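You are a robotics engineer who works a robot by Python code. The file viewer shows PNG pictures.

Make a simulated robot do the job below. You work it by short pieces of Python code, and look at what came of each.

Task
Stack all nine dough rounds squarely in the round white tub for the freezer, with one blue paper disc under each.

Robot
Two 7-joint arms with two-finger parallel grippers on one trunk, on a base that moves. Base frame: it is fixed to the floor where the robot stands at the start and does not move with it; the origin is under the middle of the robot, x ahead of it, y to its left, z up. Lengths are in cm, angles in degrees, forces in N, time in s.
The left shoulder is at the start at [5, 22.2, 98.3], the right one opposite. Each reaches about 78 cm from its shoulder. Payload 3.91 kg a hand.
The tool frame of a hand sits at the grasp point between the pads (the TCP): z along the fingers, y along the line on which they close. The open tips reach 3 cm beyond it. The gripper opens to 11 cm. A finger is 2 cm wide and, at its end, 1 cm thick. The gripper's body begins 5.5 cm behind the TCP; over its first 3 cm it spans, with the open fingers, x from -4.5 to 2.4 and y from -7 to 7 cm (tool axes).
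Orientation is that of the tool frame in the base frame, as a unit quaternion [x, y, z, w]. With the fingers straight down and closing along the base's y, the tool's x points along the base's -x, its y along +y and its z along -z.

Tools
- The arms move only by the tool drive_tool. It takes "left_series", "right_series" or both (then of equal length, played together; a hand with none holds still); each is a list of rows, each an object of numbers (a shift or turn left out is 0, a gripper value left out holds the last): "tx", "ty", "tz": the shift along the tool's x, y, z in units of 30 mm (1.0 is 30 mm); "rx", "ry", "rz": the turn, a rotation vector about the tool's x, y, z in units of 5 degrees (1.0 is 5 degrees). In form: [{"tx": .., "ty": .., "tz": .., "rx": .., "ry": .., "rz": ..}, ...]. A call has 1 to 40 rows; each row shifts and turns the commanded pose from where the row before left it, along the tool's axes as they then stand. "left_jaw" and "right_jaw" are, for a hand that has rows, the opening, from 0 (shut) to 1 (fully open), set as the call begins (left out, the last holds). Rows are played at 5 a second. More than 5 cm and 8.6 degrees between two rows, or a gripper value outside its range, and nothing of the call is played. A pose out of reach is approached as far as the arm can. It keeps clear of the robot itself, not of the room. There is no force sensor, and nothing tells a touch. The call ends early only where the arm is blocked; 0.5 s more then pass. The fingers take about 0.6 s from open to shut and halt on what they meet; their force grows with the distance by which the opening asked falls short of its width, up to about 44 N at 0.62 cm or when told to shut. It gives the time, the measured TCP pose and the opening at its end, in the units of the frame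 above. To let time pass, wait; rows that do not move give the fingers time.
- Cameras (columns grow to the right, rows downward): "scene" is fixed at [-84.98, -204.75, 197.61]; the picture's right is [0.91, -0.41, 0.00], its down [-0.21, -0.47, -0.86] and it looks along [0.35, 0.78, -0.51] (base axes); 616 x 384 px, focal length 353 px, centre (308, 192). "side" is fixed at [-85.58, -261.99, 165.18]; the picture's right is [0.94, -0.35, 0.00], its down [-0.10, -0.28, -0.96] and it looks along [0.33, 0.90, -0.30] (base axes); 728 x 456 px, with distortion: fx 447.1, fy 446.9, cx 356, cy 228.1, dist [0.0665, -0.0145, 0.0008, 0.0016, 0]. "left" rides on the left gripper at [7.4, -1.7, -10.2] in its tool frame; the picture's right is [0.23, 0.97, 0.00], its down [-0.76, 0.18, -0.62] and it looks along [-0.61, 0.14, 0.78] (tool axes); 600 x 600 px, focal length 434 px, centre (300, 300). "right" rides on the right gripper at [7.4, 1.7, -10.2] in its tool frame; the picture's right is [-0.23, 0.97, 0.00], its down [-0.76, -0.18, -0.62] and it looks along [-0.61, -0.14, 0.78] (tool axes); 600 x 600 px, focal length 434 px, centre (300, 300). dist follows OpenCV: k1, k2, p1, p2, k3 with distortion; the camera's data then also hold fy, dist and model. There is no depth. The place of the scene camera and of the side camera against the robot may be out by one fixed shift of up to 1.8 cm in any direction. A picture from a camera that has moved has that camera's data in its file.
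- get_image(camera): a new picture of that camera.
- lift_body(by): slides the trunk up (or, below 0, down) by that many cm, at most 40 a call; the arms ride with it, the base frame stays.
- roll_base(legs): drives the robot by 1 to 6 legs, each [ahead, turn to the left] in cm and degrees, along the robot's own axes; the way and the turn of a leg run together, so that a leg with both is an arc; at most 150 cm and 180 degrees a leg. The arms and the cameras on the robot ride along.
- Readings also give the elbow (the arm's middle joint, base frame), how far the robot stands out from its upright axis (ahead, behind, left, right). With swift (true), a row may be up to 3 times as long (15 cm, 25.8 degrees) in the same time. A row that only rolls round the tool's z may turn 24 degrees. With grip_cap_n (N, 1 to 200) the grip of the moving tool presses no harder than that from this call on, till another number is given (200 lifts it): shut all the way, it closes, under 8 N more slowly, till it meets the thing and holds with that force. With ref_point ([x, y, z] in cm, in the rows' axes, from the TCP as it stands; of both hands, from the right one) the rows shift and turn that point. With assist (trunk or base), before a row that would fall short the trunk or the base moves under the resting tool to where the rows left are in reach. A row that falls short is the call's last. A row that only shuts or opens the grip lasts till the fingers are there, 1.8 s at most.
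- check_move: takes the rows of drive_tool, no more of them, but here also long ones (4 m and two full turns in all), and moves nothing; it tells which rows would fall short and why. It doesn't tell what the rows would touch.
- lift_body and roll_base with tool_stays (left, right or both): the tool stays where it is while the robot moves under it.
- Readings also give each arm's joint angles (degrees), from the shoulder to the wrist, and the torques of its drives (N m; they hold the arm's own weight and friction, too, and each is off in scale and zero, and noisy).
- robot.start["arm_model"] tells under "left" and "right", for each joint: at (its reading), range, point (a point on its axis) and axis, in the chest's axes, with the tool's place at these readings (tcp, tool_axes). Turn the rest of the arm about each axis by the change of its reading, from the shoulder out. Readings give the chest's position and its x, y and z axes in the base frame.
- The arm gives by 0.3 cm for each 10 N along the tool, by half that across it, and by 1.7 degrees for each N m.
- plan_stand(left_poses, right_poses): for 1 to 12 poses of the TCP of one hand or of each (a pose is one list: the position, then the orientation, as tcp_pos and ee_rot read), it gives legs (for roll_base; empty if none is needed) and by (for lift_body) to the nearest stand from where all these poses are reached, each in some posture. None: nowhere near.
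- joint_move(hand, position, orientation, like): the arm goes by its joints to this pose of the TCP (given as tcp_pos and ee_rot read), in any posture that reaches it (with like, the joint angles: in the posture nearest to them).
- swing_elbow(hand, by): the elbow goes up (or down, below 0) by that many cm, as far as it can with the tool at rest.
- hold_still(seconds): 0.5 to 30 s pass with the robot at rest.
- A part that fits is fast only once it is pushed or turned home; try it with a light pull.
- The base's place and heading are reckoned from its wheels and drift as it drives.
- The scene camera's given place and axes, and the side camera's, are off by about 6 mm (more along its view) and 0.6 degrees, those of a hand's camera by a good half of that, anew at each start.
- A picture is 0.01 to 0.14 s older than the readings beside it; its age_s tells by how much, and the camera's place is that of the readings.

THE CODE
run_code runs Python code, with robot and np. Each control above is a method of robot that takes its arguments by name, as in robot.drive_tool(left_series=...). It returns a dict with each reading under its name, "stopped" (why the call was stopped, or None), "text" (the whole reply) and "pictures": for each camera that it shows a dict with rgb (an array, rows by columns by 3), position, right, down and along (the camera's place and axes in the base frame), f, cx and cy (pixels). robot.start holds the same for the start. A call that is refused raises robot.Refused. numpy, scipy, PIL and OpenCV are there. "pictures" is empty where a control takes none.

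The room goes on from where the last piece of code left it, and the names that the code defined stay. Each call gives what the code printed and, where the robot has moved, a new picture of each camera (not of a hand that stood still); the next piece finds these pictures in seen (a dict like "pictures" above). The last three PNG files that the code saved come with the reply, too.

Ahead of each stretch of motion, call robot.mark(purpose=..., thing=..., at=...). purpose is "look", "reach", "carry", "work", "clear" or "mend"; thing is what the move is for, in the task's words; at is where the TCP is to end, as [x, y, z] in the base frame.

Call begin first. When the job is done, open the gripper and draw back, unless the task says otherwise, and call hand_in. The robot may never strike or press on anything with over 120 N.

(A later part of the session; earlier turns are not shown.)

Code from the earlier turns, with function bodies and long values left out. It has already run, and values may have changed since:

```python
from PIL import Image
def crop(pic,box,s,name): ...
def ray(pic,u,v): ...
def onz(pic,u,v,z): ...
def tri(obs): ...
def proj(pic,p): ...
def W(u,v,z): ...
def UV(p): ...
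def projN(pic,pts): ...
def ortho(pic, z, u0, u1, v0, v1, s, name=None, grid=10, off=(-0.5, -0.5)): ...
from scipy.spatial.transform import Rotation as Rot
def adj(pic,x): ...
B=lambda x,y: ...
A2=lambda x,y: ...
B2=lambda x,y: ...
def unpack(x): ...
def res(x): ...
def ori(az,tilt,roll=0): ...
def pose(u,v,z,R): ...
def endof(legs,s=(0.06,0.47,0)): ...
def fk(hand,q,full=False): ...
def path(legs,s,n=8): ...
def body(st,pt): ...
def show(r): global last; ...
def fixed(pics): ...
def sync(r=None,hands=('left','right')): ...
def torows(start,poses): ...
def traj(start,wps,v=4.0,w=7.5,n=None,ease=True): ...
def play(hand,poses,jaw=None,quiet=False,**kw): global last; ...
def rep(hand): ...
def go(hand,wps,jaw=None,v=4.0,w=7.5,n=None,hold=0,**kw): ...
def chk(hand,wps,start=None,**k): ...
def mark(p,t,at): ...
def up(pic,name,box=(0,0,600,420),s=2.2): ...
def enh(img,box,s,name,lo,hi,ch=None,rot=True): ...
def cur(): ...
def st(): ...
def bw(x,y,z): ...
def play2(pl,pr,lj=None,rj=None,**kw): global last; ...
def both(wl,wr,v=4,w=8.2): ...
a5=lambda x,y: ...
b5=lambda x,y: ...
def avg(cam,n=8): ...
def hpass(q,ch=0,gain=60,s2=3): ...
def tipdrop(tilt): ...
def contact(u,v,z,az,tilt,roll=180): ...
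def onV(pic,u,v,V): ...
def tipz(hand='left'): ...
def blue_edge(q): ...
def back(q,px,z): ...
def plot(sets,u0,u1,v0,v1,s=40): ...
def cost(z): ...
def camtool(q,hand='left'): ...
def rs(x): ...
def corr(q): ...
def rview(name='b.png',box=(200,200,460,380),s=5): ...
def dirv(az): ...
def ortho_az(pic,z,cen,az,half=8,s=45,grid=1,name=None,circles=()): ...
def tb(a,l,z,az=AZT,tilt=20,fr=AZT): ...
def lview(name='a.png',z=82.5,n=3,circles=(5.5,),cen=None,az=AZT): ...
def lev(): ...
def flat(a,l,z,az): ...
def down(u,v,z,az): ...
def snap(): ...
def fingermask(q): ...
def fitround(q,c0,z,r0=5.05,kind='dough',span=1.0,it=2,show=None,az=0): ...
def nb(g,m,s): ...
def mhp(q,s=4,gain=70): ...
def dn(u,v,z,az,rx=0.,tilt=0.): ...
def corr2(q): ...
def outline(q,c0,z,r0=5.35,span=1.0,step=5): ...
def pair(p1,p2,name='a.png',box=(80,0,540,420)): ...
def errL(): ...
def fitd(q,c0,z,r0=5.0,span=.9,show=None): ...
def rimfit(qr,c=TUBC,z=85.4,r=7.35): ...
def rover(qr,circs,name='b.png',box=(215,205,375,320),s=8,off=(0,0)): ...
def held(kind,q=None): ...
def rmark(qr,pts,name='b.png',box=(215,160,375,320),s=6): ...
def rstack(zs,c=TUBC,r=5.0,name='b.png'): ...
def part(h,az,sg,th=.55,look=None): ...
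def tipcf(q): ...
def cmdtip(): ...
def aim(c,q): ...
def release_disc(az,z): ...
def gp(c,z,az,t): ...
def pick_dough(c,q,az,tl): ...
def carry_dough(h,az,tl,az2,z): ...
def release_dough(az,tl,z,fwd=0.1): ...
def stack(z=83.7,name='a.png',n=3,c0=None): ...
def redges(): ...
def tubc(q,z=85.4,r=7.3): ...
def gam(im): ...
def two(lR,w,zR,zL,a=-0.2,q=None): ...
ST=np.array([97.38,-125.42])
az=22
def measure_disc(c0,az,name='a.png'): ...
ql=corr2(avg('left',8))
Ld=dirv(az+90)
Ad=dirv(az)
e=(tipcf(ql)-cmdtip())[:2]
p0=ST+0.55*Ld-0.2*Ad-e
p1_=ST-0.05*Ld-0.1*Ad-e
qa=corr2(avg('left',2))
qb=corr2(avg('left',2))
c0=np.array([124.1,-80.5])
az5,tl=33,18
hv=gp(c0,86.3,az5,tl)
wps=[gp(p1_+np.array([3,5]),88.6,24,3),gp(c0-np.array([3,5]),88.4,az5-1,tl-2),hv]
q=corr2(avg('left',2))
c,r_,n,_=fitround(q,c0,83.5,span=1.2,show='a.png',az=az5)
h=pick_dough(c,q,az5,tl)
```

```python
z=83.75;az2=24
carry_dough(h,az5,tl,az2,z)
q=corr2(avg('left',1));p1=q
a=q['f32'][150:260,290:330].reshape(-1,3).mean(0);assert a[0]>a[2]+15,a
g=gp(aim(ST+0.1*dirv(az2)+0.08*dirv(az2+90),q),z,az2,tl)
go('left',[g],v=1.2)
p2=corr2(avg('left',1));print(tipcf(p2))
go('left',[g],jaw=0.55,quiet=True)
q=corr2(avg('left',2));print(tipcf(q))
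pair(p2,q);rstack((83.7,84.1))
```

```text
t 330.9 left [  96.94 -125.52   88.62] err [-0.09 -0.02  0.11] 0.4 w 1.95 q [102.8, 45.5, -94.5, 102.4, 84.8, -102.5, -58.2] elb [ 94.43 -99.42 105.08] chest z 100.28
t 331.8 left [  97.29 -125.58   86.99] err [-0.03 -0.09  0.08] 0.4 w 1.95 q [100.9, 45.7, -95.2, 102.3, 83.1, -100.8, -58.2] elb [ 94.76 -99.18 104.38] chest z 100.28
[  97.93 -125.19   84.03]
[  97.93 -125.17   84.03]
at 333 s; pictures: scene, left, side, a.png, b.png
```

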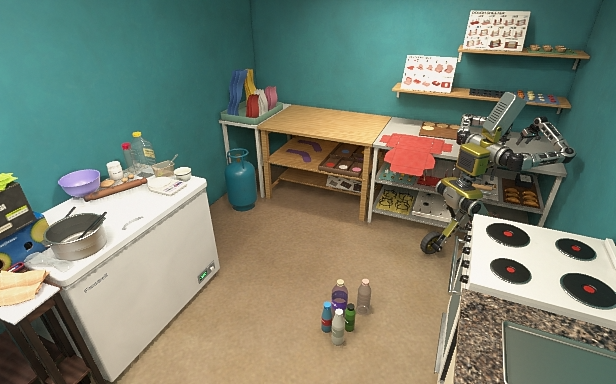

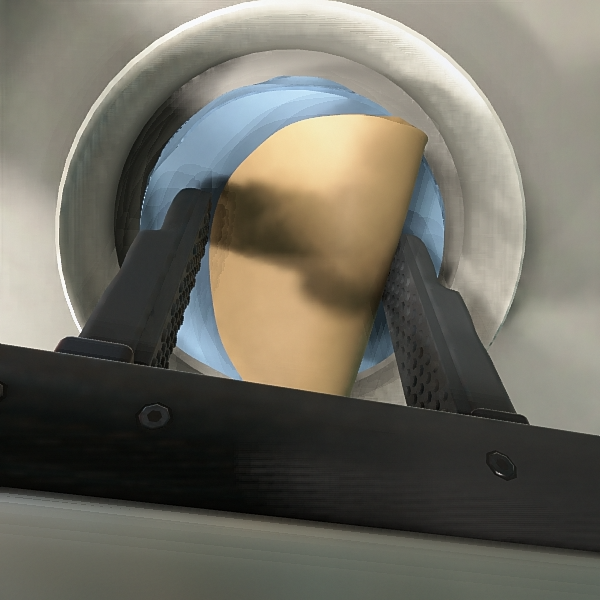

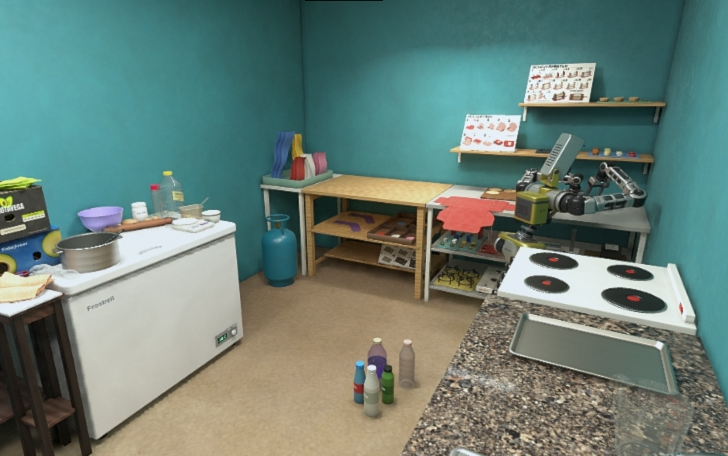

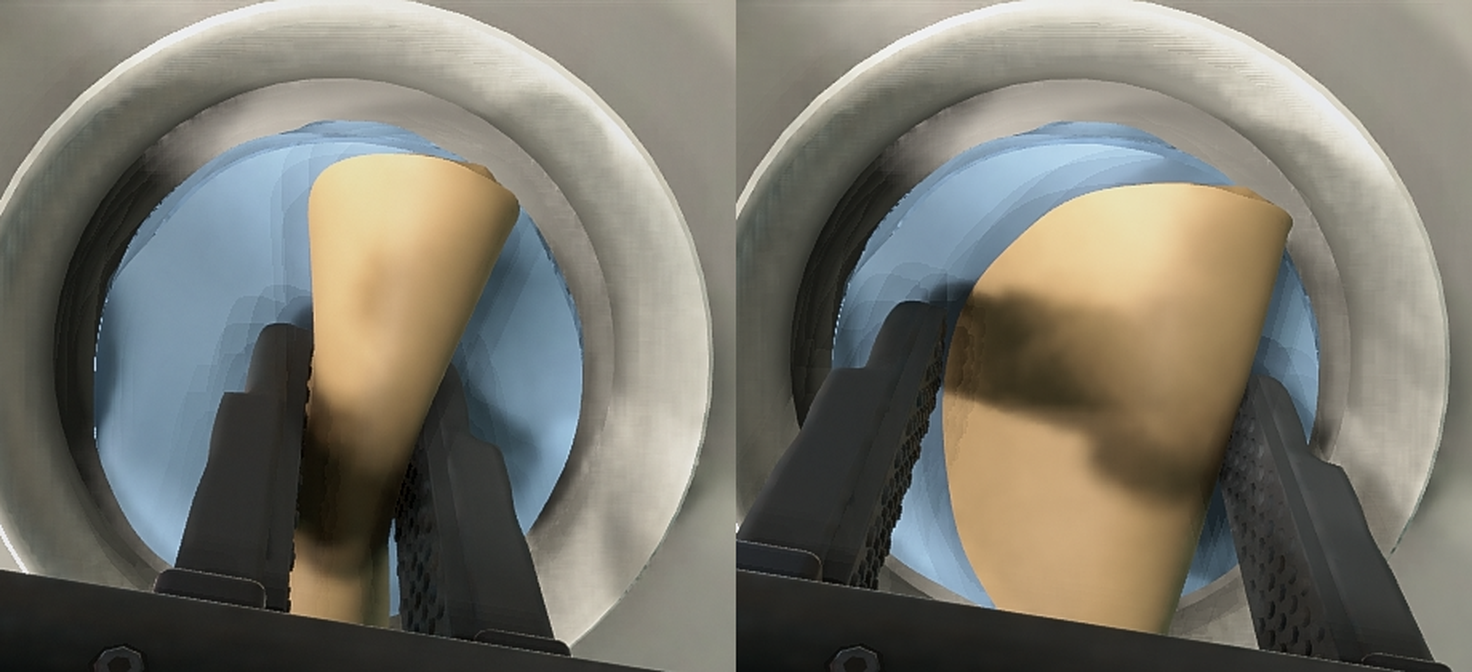

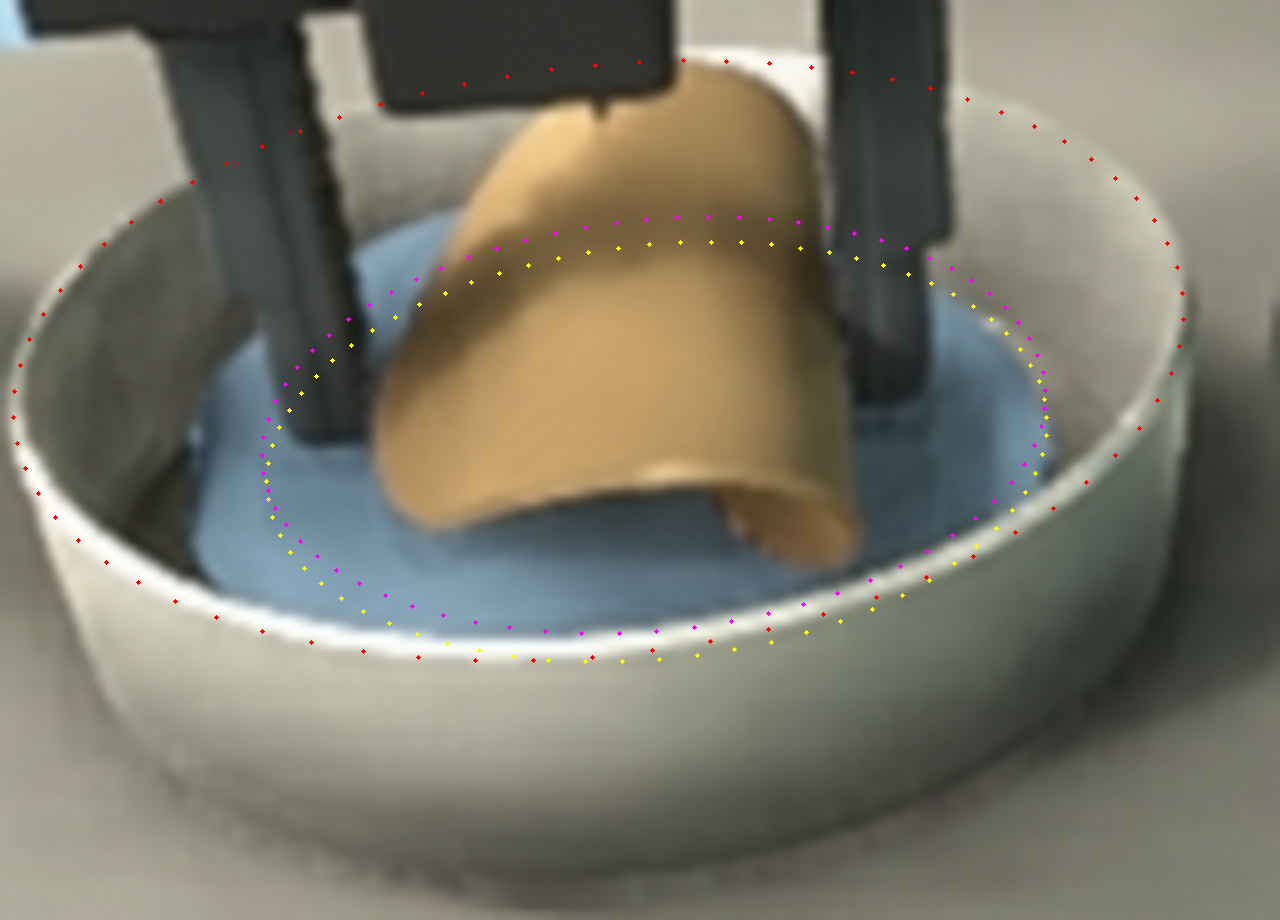

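```python
Ld=dirv(az2+90)
g0=g
g1=(g0[0]+W(*(0.6*Ld),-0.03)-W(0,0,0),g0[1])
go('left',[g1],jaw=0.8,n=1,hold=1)
q=corr2(avg('left',2));print(tipcf(q))
ortho_az(q,83.9,ST,24,8,45,circles=(5.0,),name='a.png');rstack((83.7,84.1))
```

```text
t 333.1 left [  97.08 -124.96   87.  ] err [ 0.01 -0.02  0.12] 0.4 w 8.75 q [101.0, 46.8, -95.1, 103.9, 83.2, -100.9, -57.7] elb [ 94.81 -98.92 104.22] chest z 100.28
[  97.69 -124.67   84.2 ]
at 334 s; pictures: scene, left, side, a.png, b.png
```

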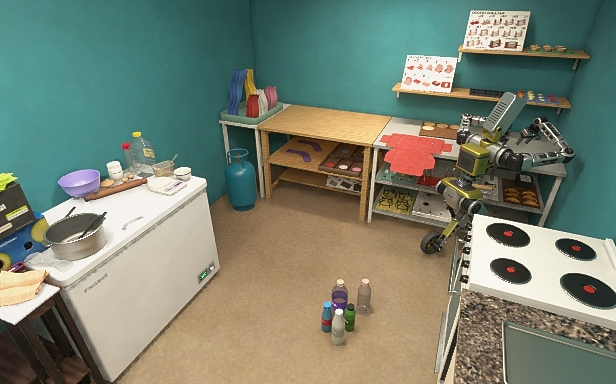

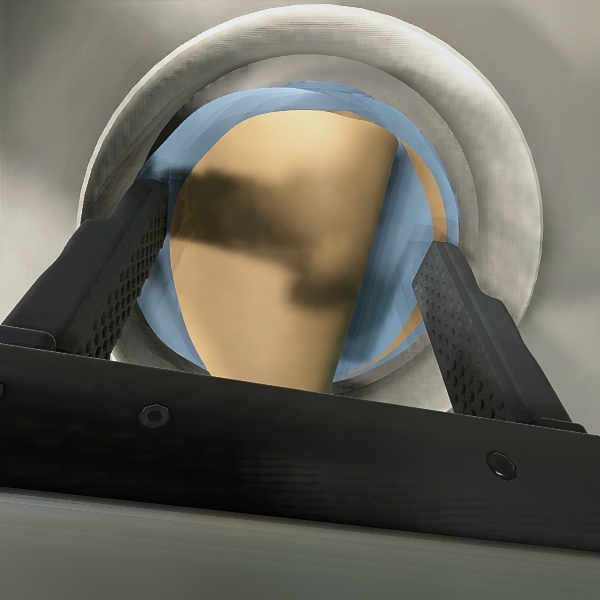

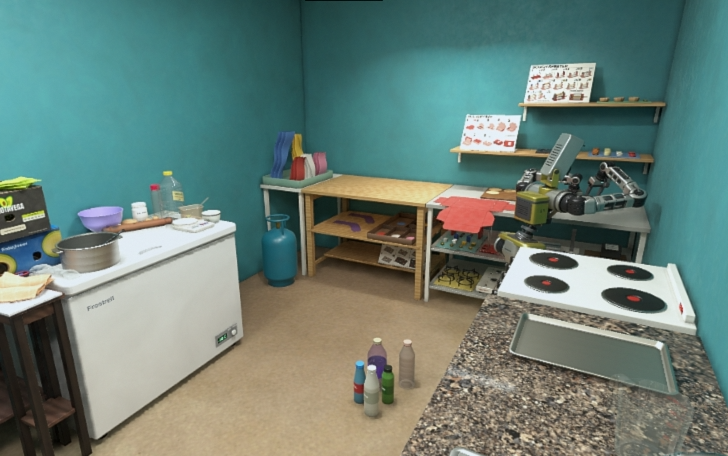

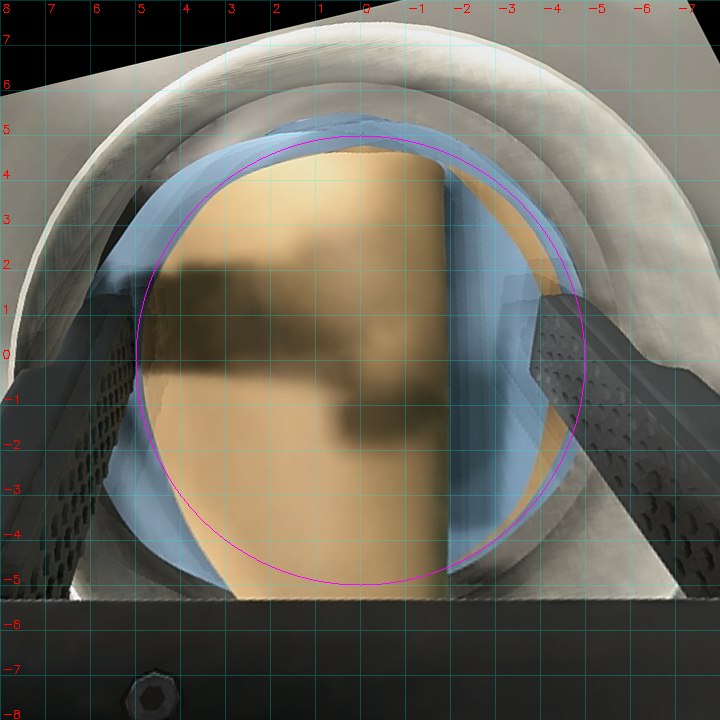

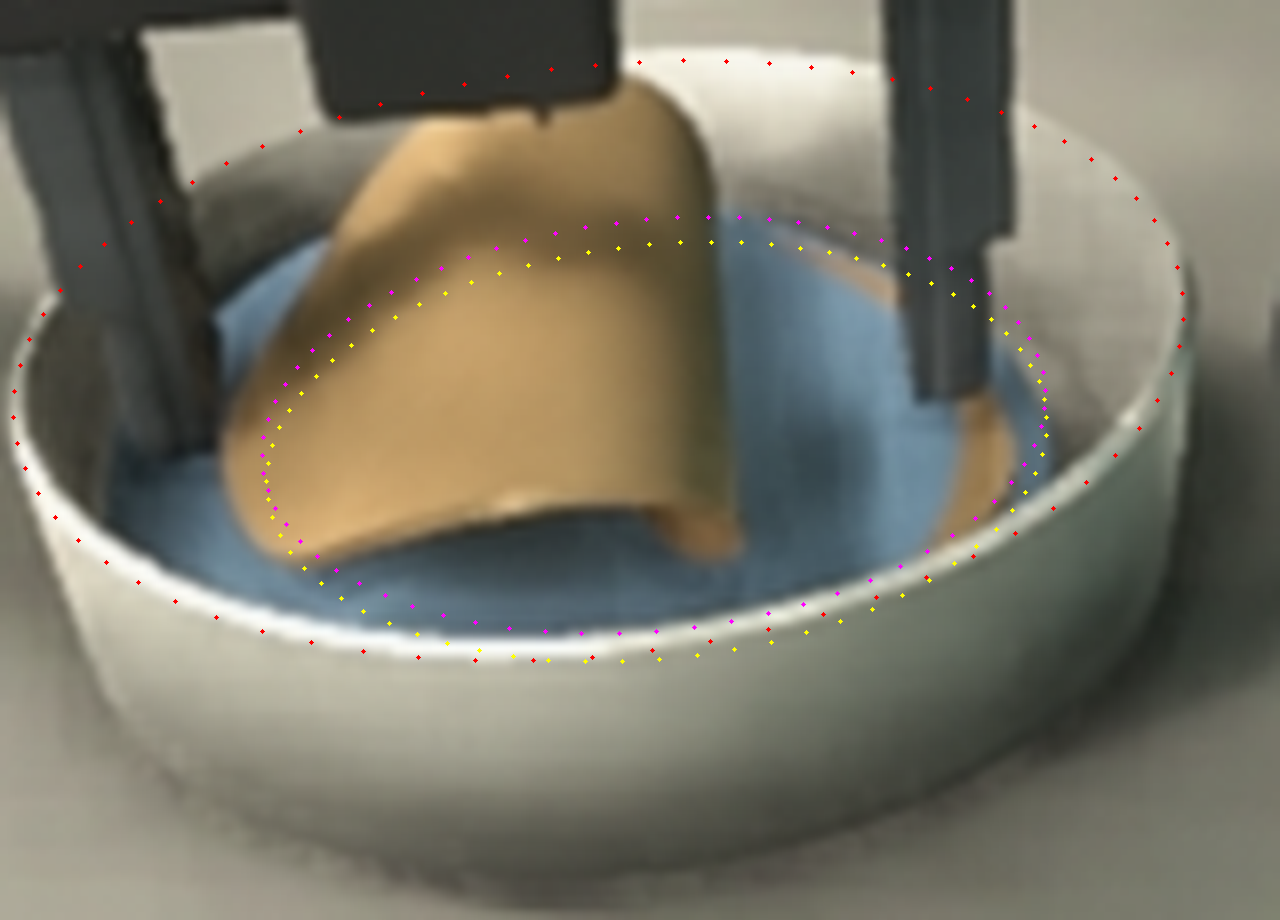

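```python
mark('mend','dough round',g1[0])
go('left',[g1],jaw=0.61,n=1,hold=1)
q=corr2(avg('left',2));print(tipcf(q))
ortho_az(q,83.9,ST,24,8,45,circles=(5.35,),name='a.png');rstack((83.7,84.1))
print(Rot.from_quat(last['left_ee_rot']).apply([0,1,0]),g1[1].apply([1,0,0]))
```

```text
t 334.3 left [  97.08 -124.97   87.  ] err [ 0.01 -0.03  0.12] 0.4 w 6.75 q [101.0, 46.7, -95.1, 103.9, 83.2, -101.0, -57.7] elb [ 94.81 -98.92 104.22] chest z 100.28
[  97.69 -124.69   84.2 ]
[ 0.91 -0.41 -0.  ] [0.39 0.87 0.31]
at 335 s; pictures: scene, left, side, a.png, b.png
```

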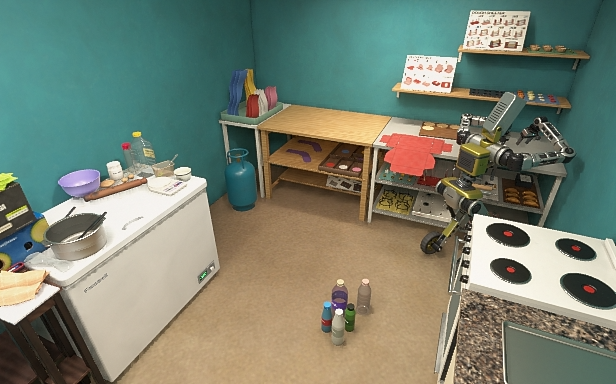

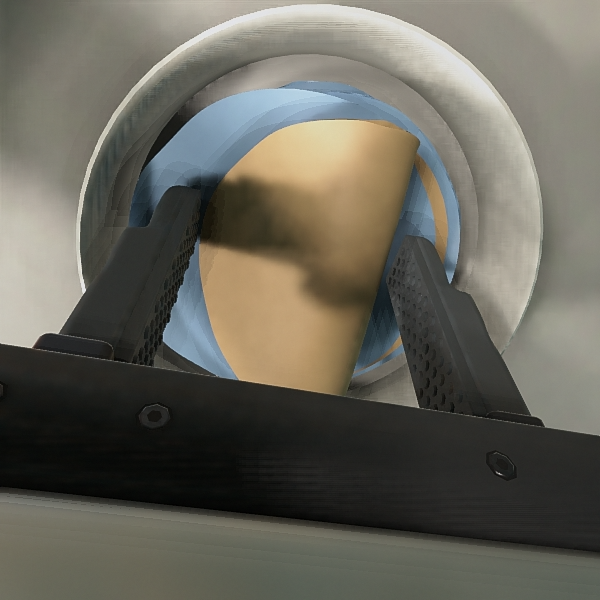

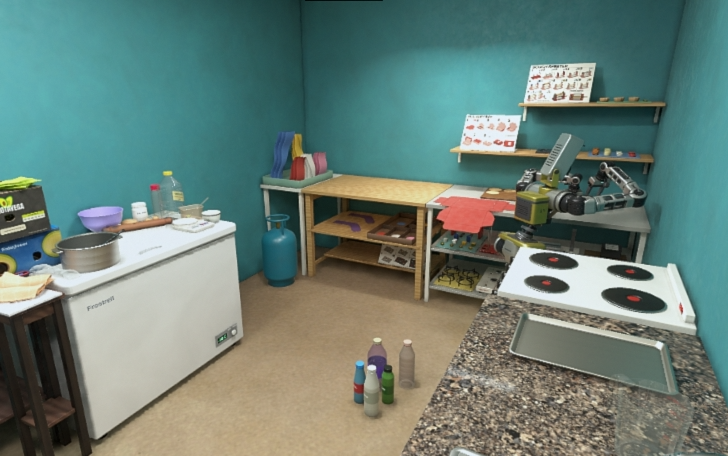

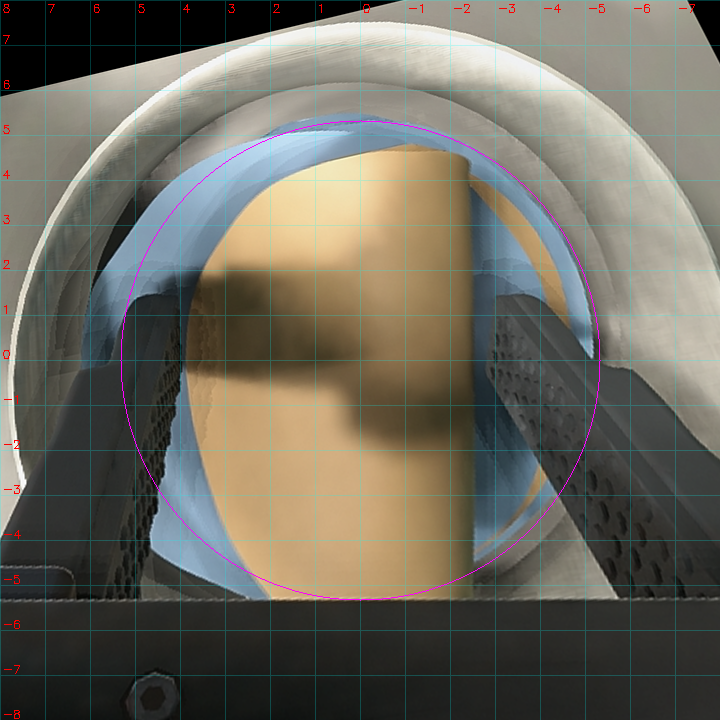

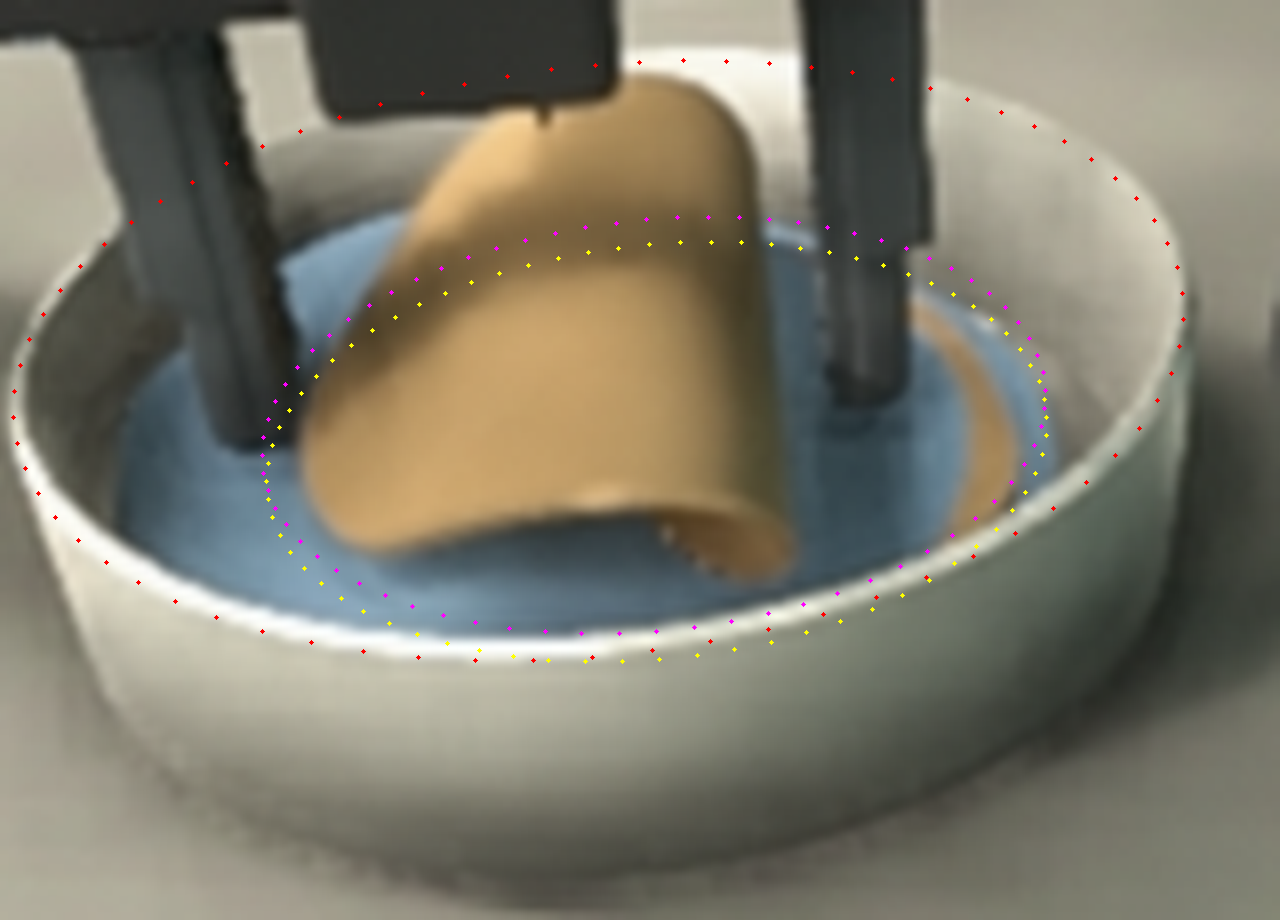

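```python
E0=UV(g1[0]+g1[1].apply([-1,0,3]));print(E0)
def rel(dl,dzR,dzL,w,da=0):
    rx=np.arctan2(dzL-dzR,(w+1)*np.cos(np.radians(tl)))
    R=g1[1]*Rot.from_euler('x',rx)
    p=E0+np.r_[dl*Ld+da*dirv(az2),(dzR+dzL)/2]
    return (W(*p)-R.apply([-1,0,3]),R)
t_=rel(0,-.4,0.03,6.75)
yv=t_[1].apply([0,1,0]);print('tool y in room',UV(yv),'Ld',Ld)
go('left',[t_],n=2,hold=1)
q=corr2(avg('left',2));print(tipcf(q))
ortho_az(q,83.9,ST,24,8,45,circles=(5.35,),name='a.png');rstack((83.7,84.1))
```

```text
[  97.05 -124.95   83.72]
tool y in room [ 0.42 -0.9  -0.06] Ld [-0.41  0.91]
t 335.8 left [  97.15 -125.12   86.99] err [-0.   -0.02  0.3 ] 0.4 w 6.75 q [100.7, 45.0, -95.4, 101.1, 84.5, -102.8, -58.4] elb [ 94.64 -99.65 104.54] chest z 100.28
[  97.83 -124.58   84.09]
at 336 s; pictures: scene, side, a.png, b.png
```

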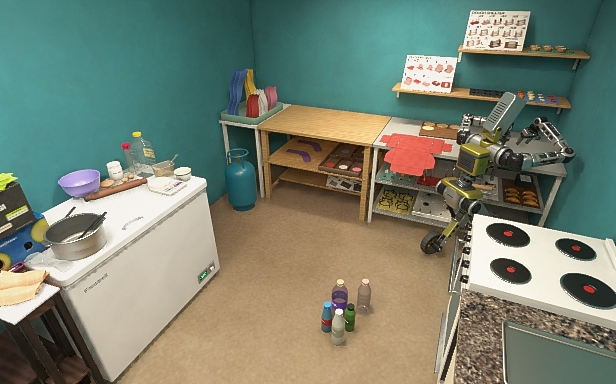

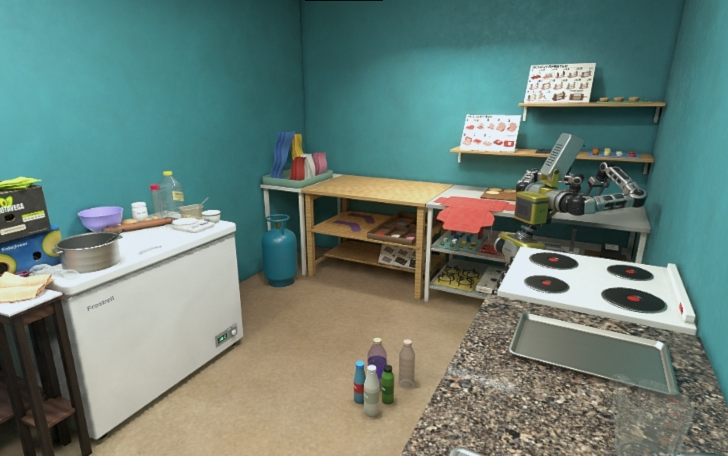

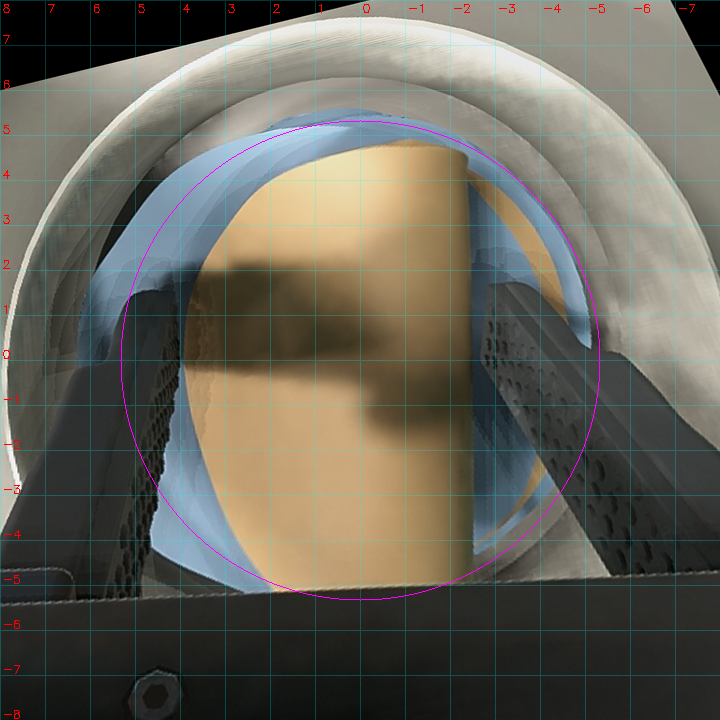

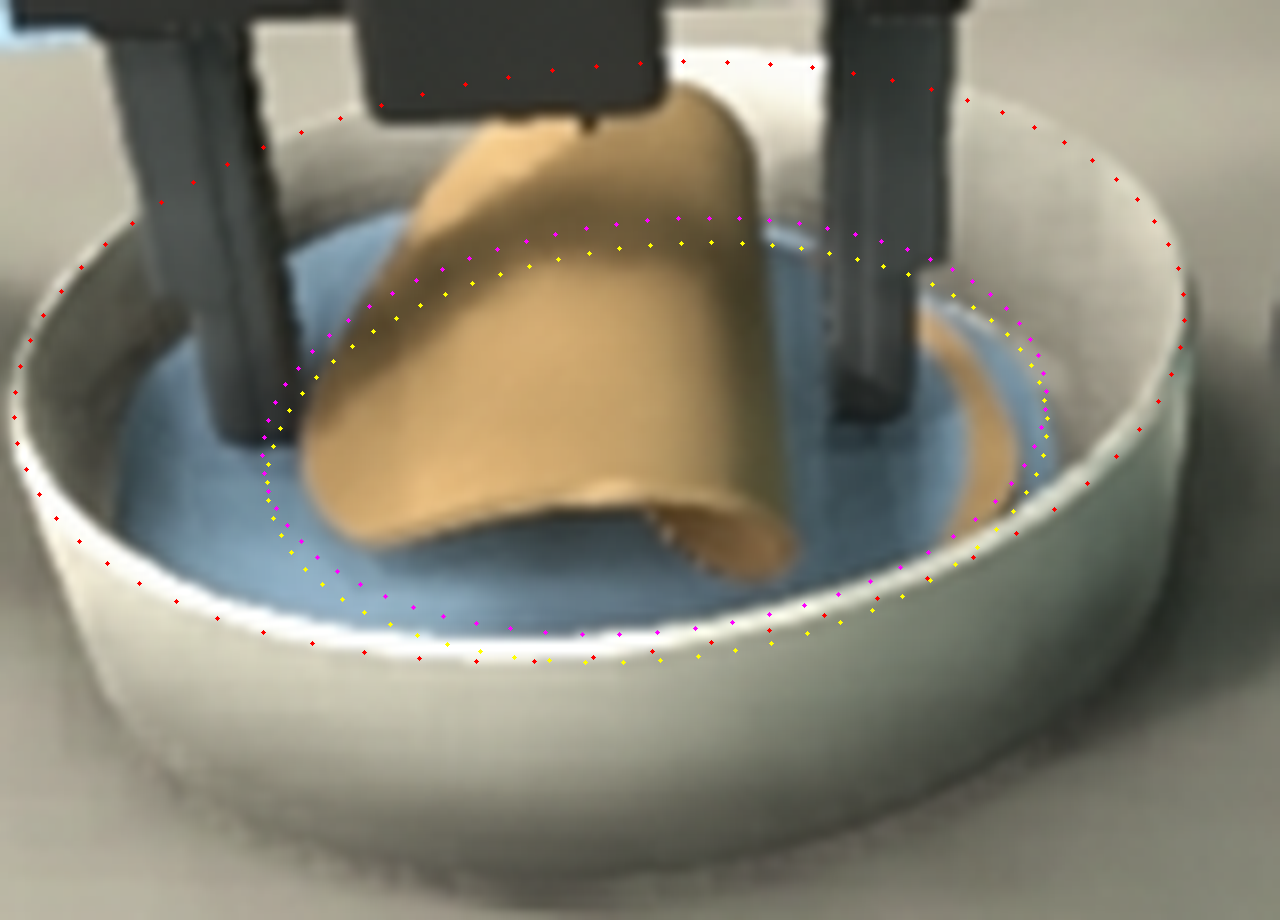

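```python
print(last['left_joint torques'])
go('left',[t_],jaw=0.77,n=1,hold=1)
print(last['left_joint torques'])
q=corr2(avg('left',2));print(tipcf(q))
ortho_az(q,83.9,ST,24,8,45,circles=(5.35,),name='a.png');rstack((83.7,84.1))
```

```text
[8.33, -1.24, 5.89, -0.53, -0.14, -0.33, 0.05]
t 336.7 left [  97.14 -125.15   87.  ] err [-0.01 -0.05  0.31] 0.5 w 8.45 q [100.8, 44.7, -95.5, 100.7, 84.7, -103.1, -58.6] elb [ 94.83 -99.89 104.68] chest z 100.28
[8.22, -0.72, 5.8, -0.12, -0.15, -0.22, -0.02]
[  97.76 -124.68   84.14]
at 337 s; pictures: scene, left, side, a.png, b.png
```

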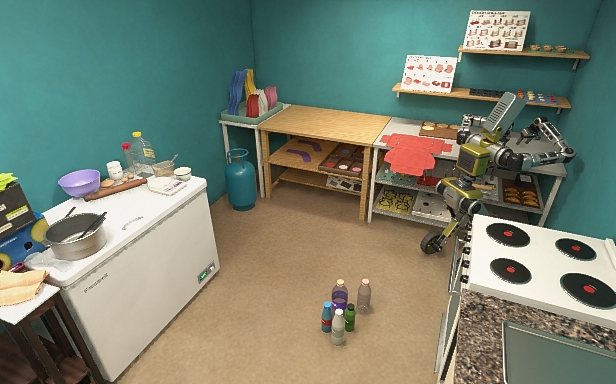

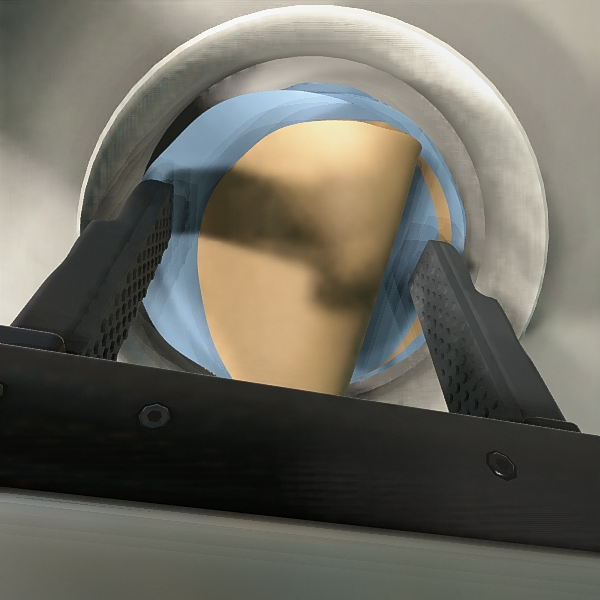

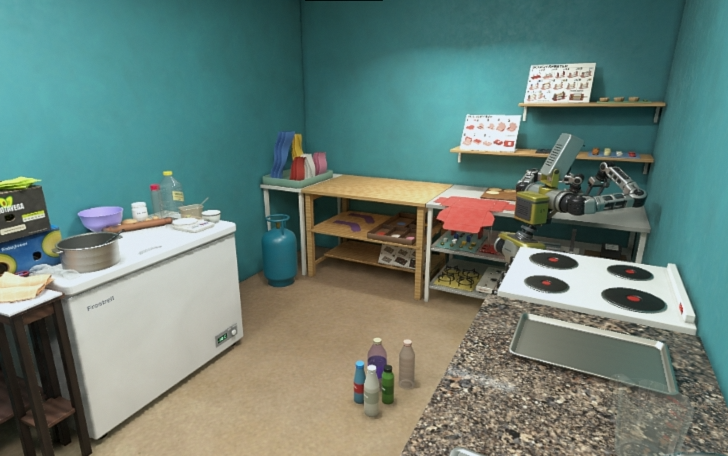

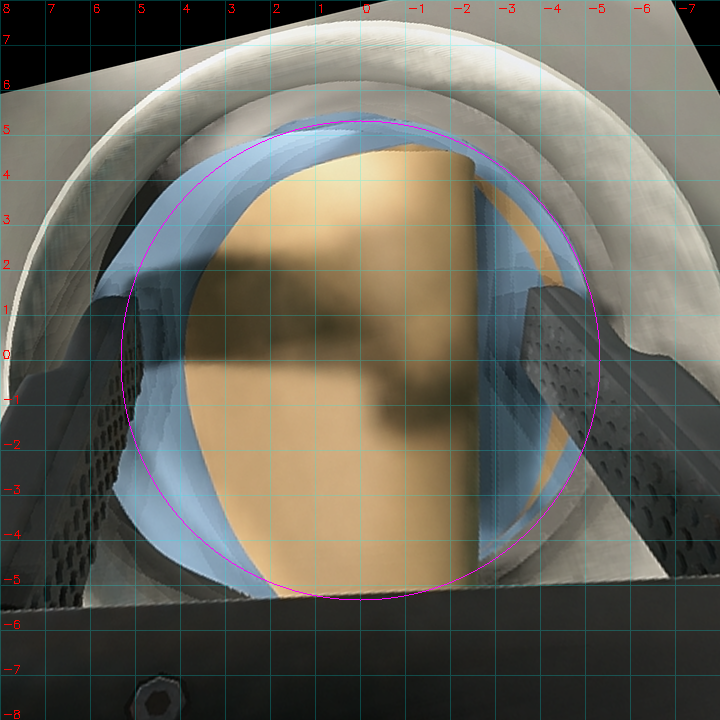

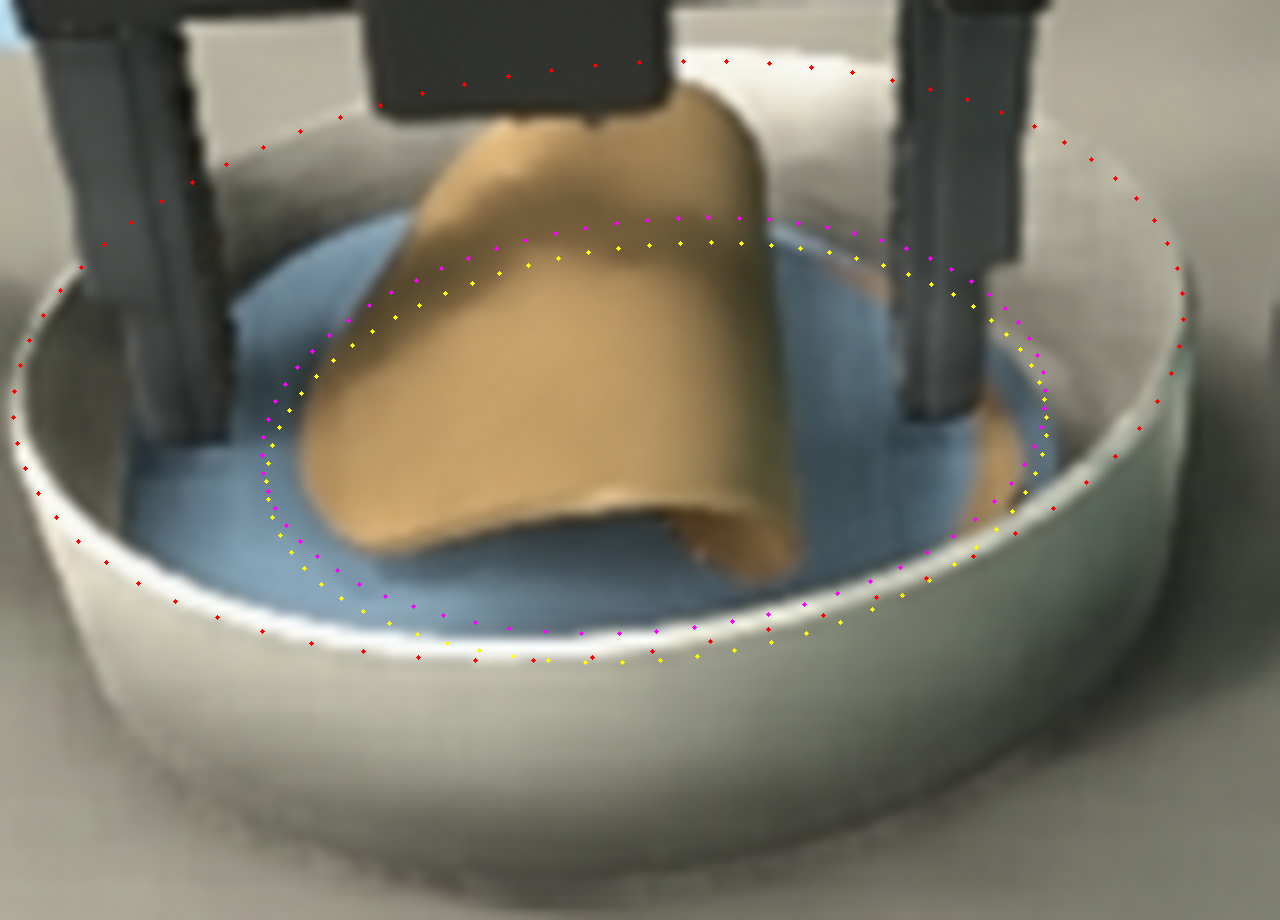

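```python
t2=rel(0.0,-.15,-0.08,6.75,da=-0.1)
mark('mend','dough round',t2[0])
go('left',[t2],n=1,quiet=True)
go('left',[t2],jaw=0.18,n=1,hold=1)
q=corr2(avg('left',2));print(tipcf(q))
ortho_az(q,83.9,ST,24,8,45,circles=(5.35,),name='a.png');rstack((83.7,84.1))
```

```text
t 339.4 left [  97.04 -124.97   86.88] err [0.05 0.03 0.11] 0.5 w 2.02 q [100.7, 46.7, -94.9, 103.8, 83.1, -101.1, -57.7] elb [ 94.73 -98.89 104.1 ] chest z 100.28
[  97.52 -124.67   84.15]
at 339 s; pictures: scene, left, side, a.png, b.png
```

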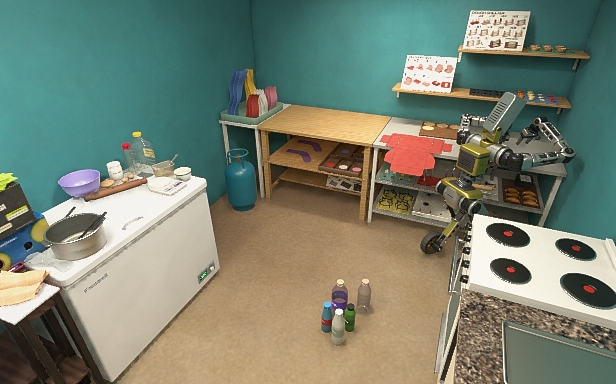

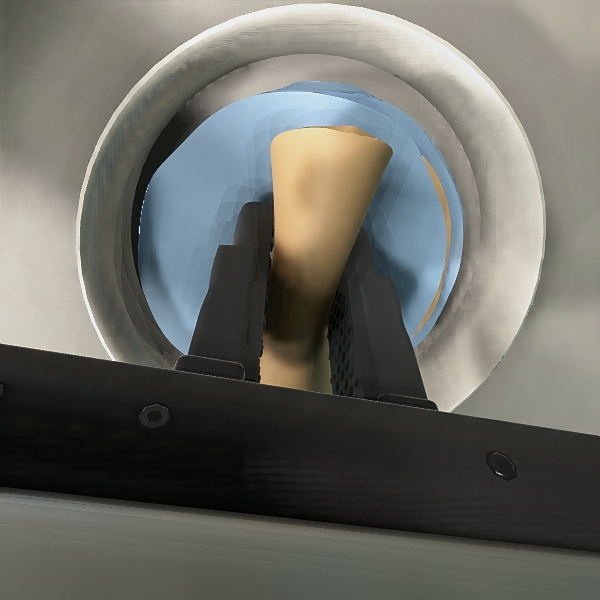

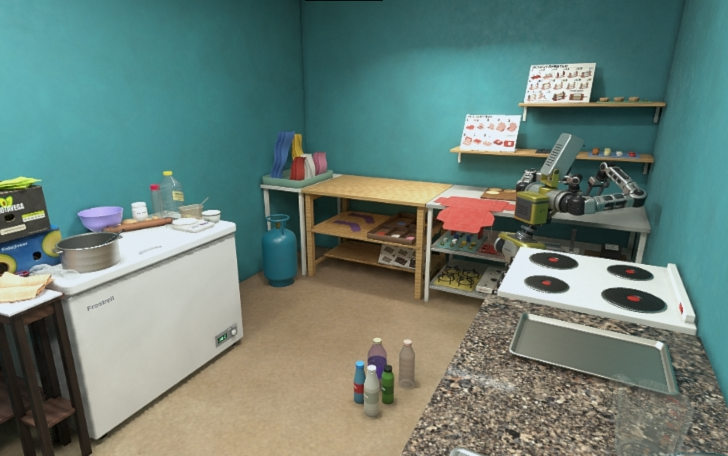

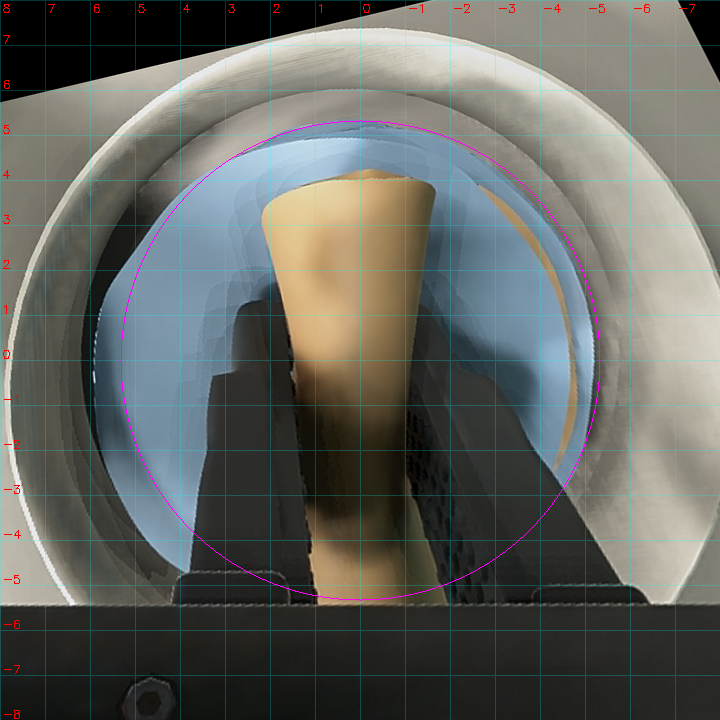

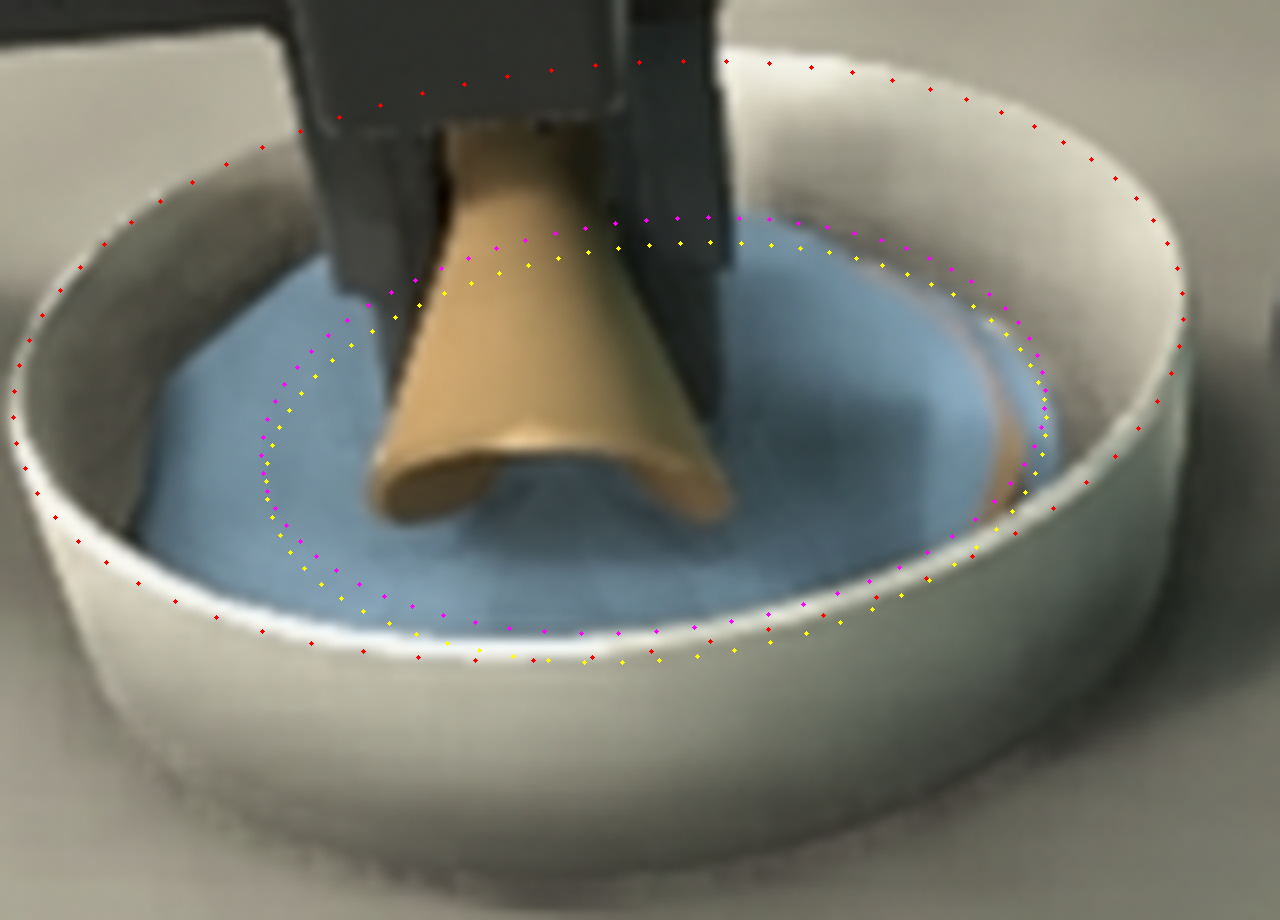

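```python
print('tub',tubc(q),(tubc(q)[0][:2]-ST)@dirv(24),(tubc(q)[0][:2]-ST)@Ld)
t3=rel(0.0,-.25,-0.22,2,da=-0.1);t4=rel(-0.75,-.25,-0.22,2,da=0.0)
go('left',[t3,t4],n=4)
q=corr2(avg('left',2));print(tipcf(q))
print('tub',tubc(q),(tubc(q)[0][:2]-ST)@dirv(24),(tubc(q)[0][:2]-ST)@Ld)
ortho_az(q,83.9,ST,24,8,45,circles=(5.35,),name='a.png');rstack((83.7,84.1))
```

```text
tub (array([  97.1 , -125.53,    7.29]), 60) -0.3021363474434319 0.018395556909805155
t 340.5 left [  97.51 -125.81   86.79] err [ 0.12 -0.16  0.14] 0.4 w 2.02 q [100.4, 45.4, -94.9, 101.6, 82.8, -100.9, -58.6] elb [ 94.64 -99.4  104.34] chest z 100.28
[  98.12 -125.33   83.95]
tub (array([  97.27, -125.48,    7.25]), 56) -0.12573951294047672 -0.010037850580322747
at 341 s; pictures: scene, left, side, a.png, b.png
```

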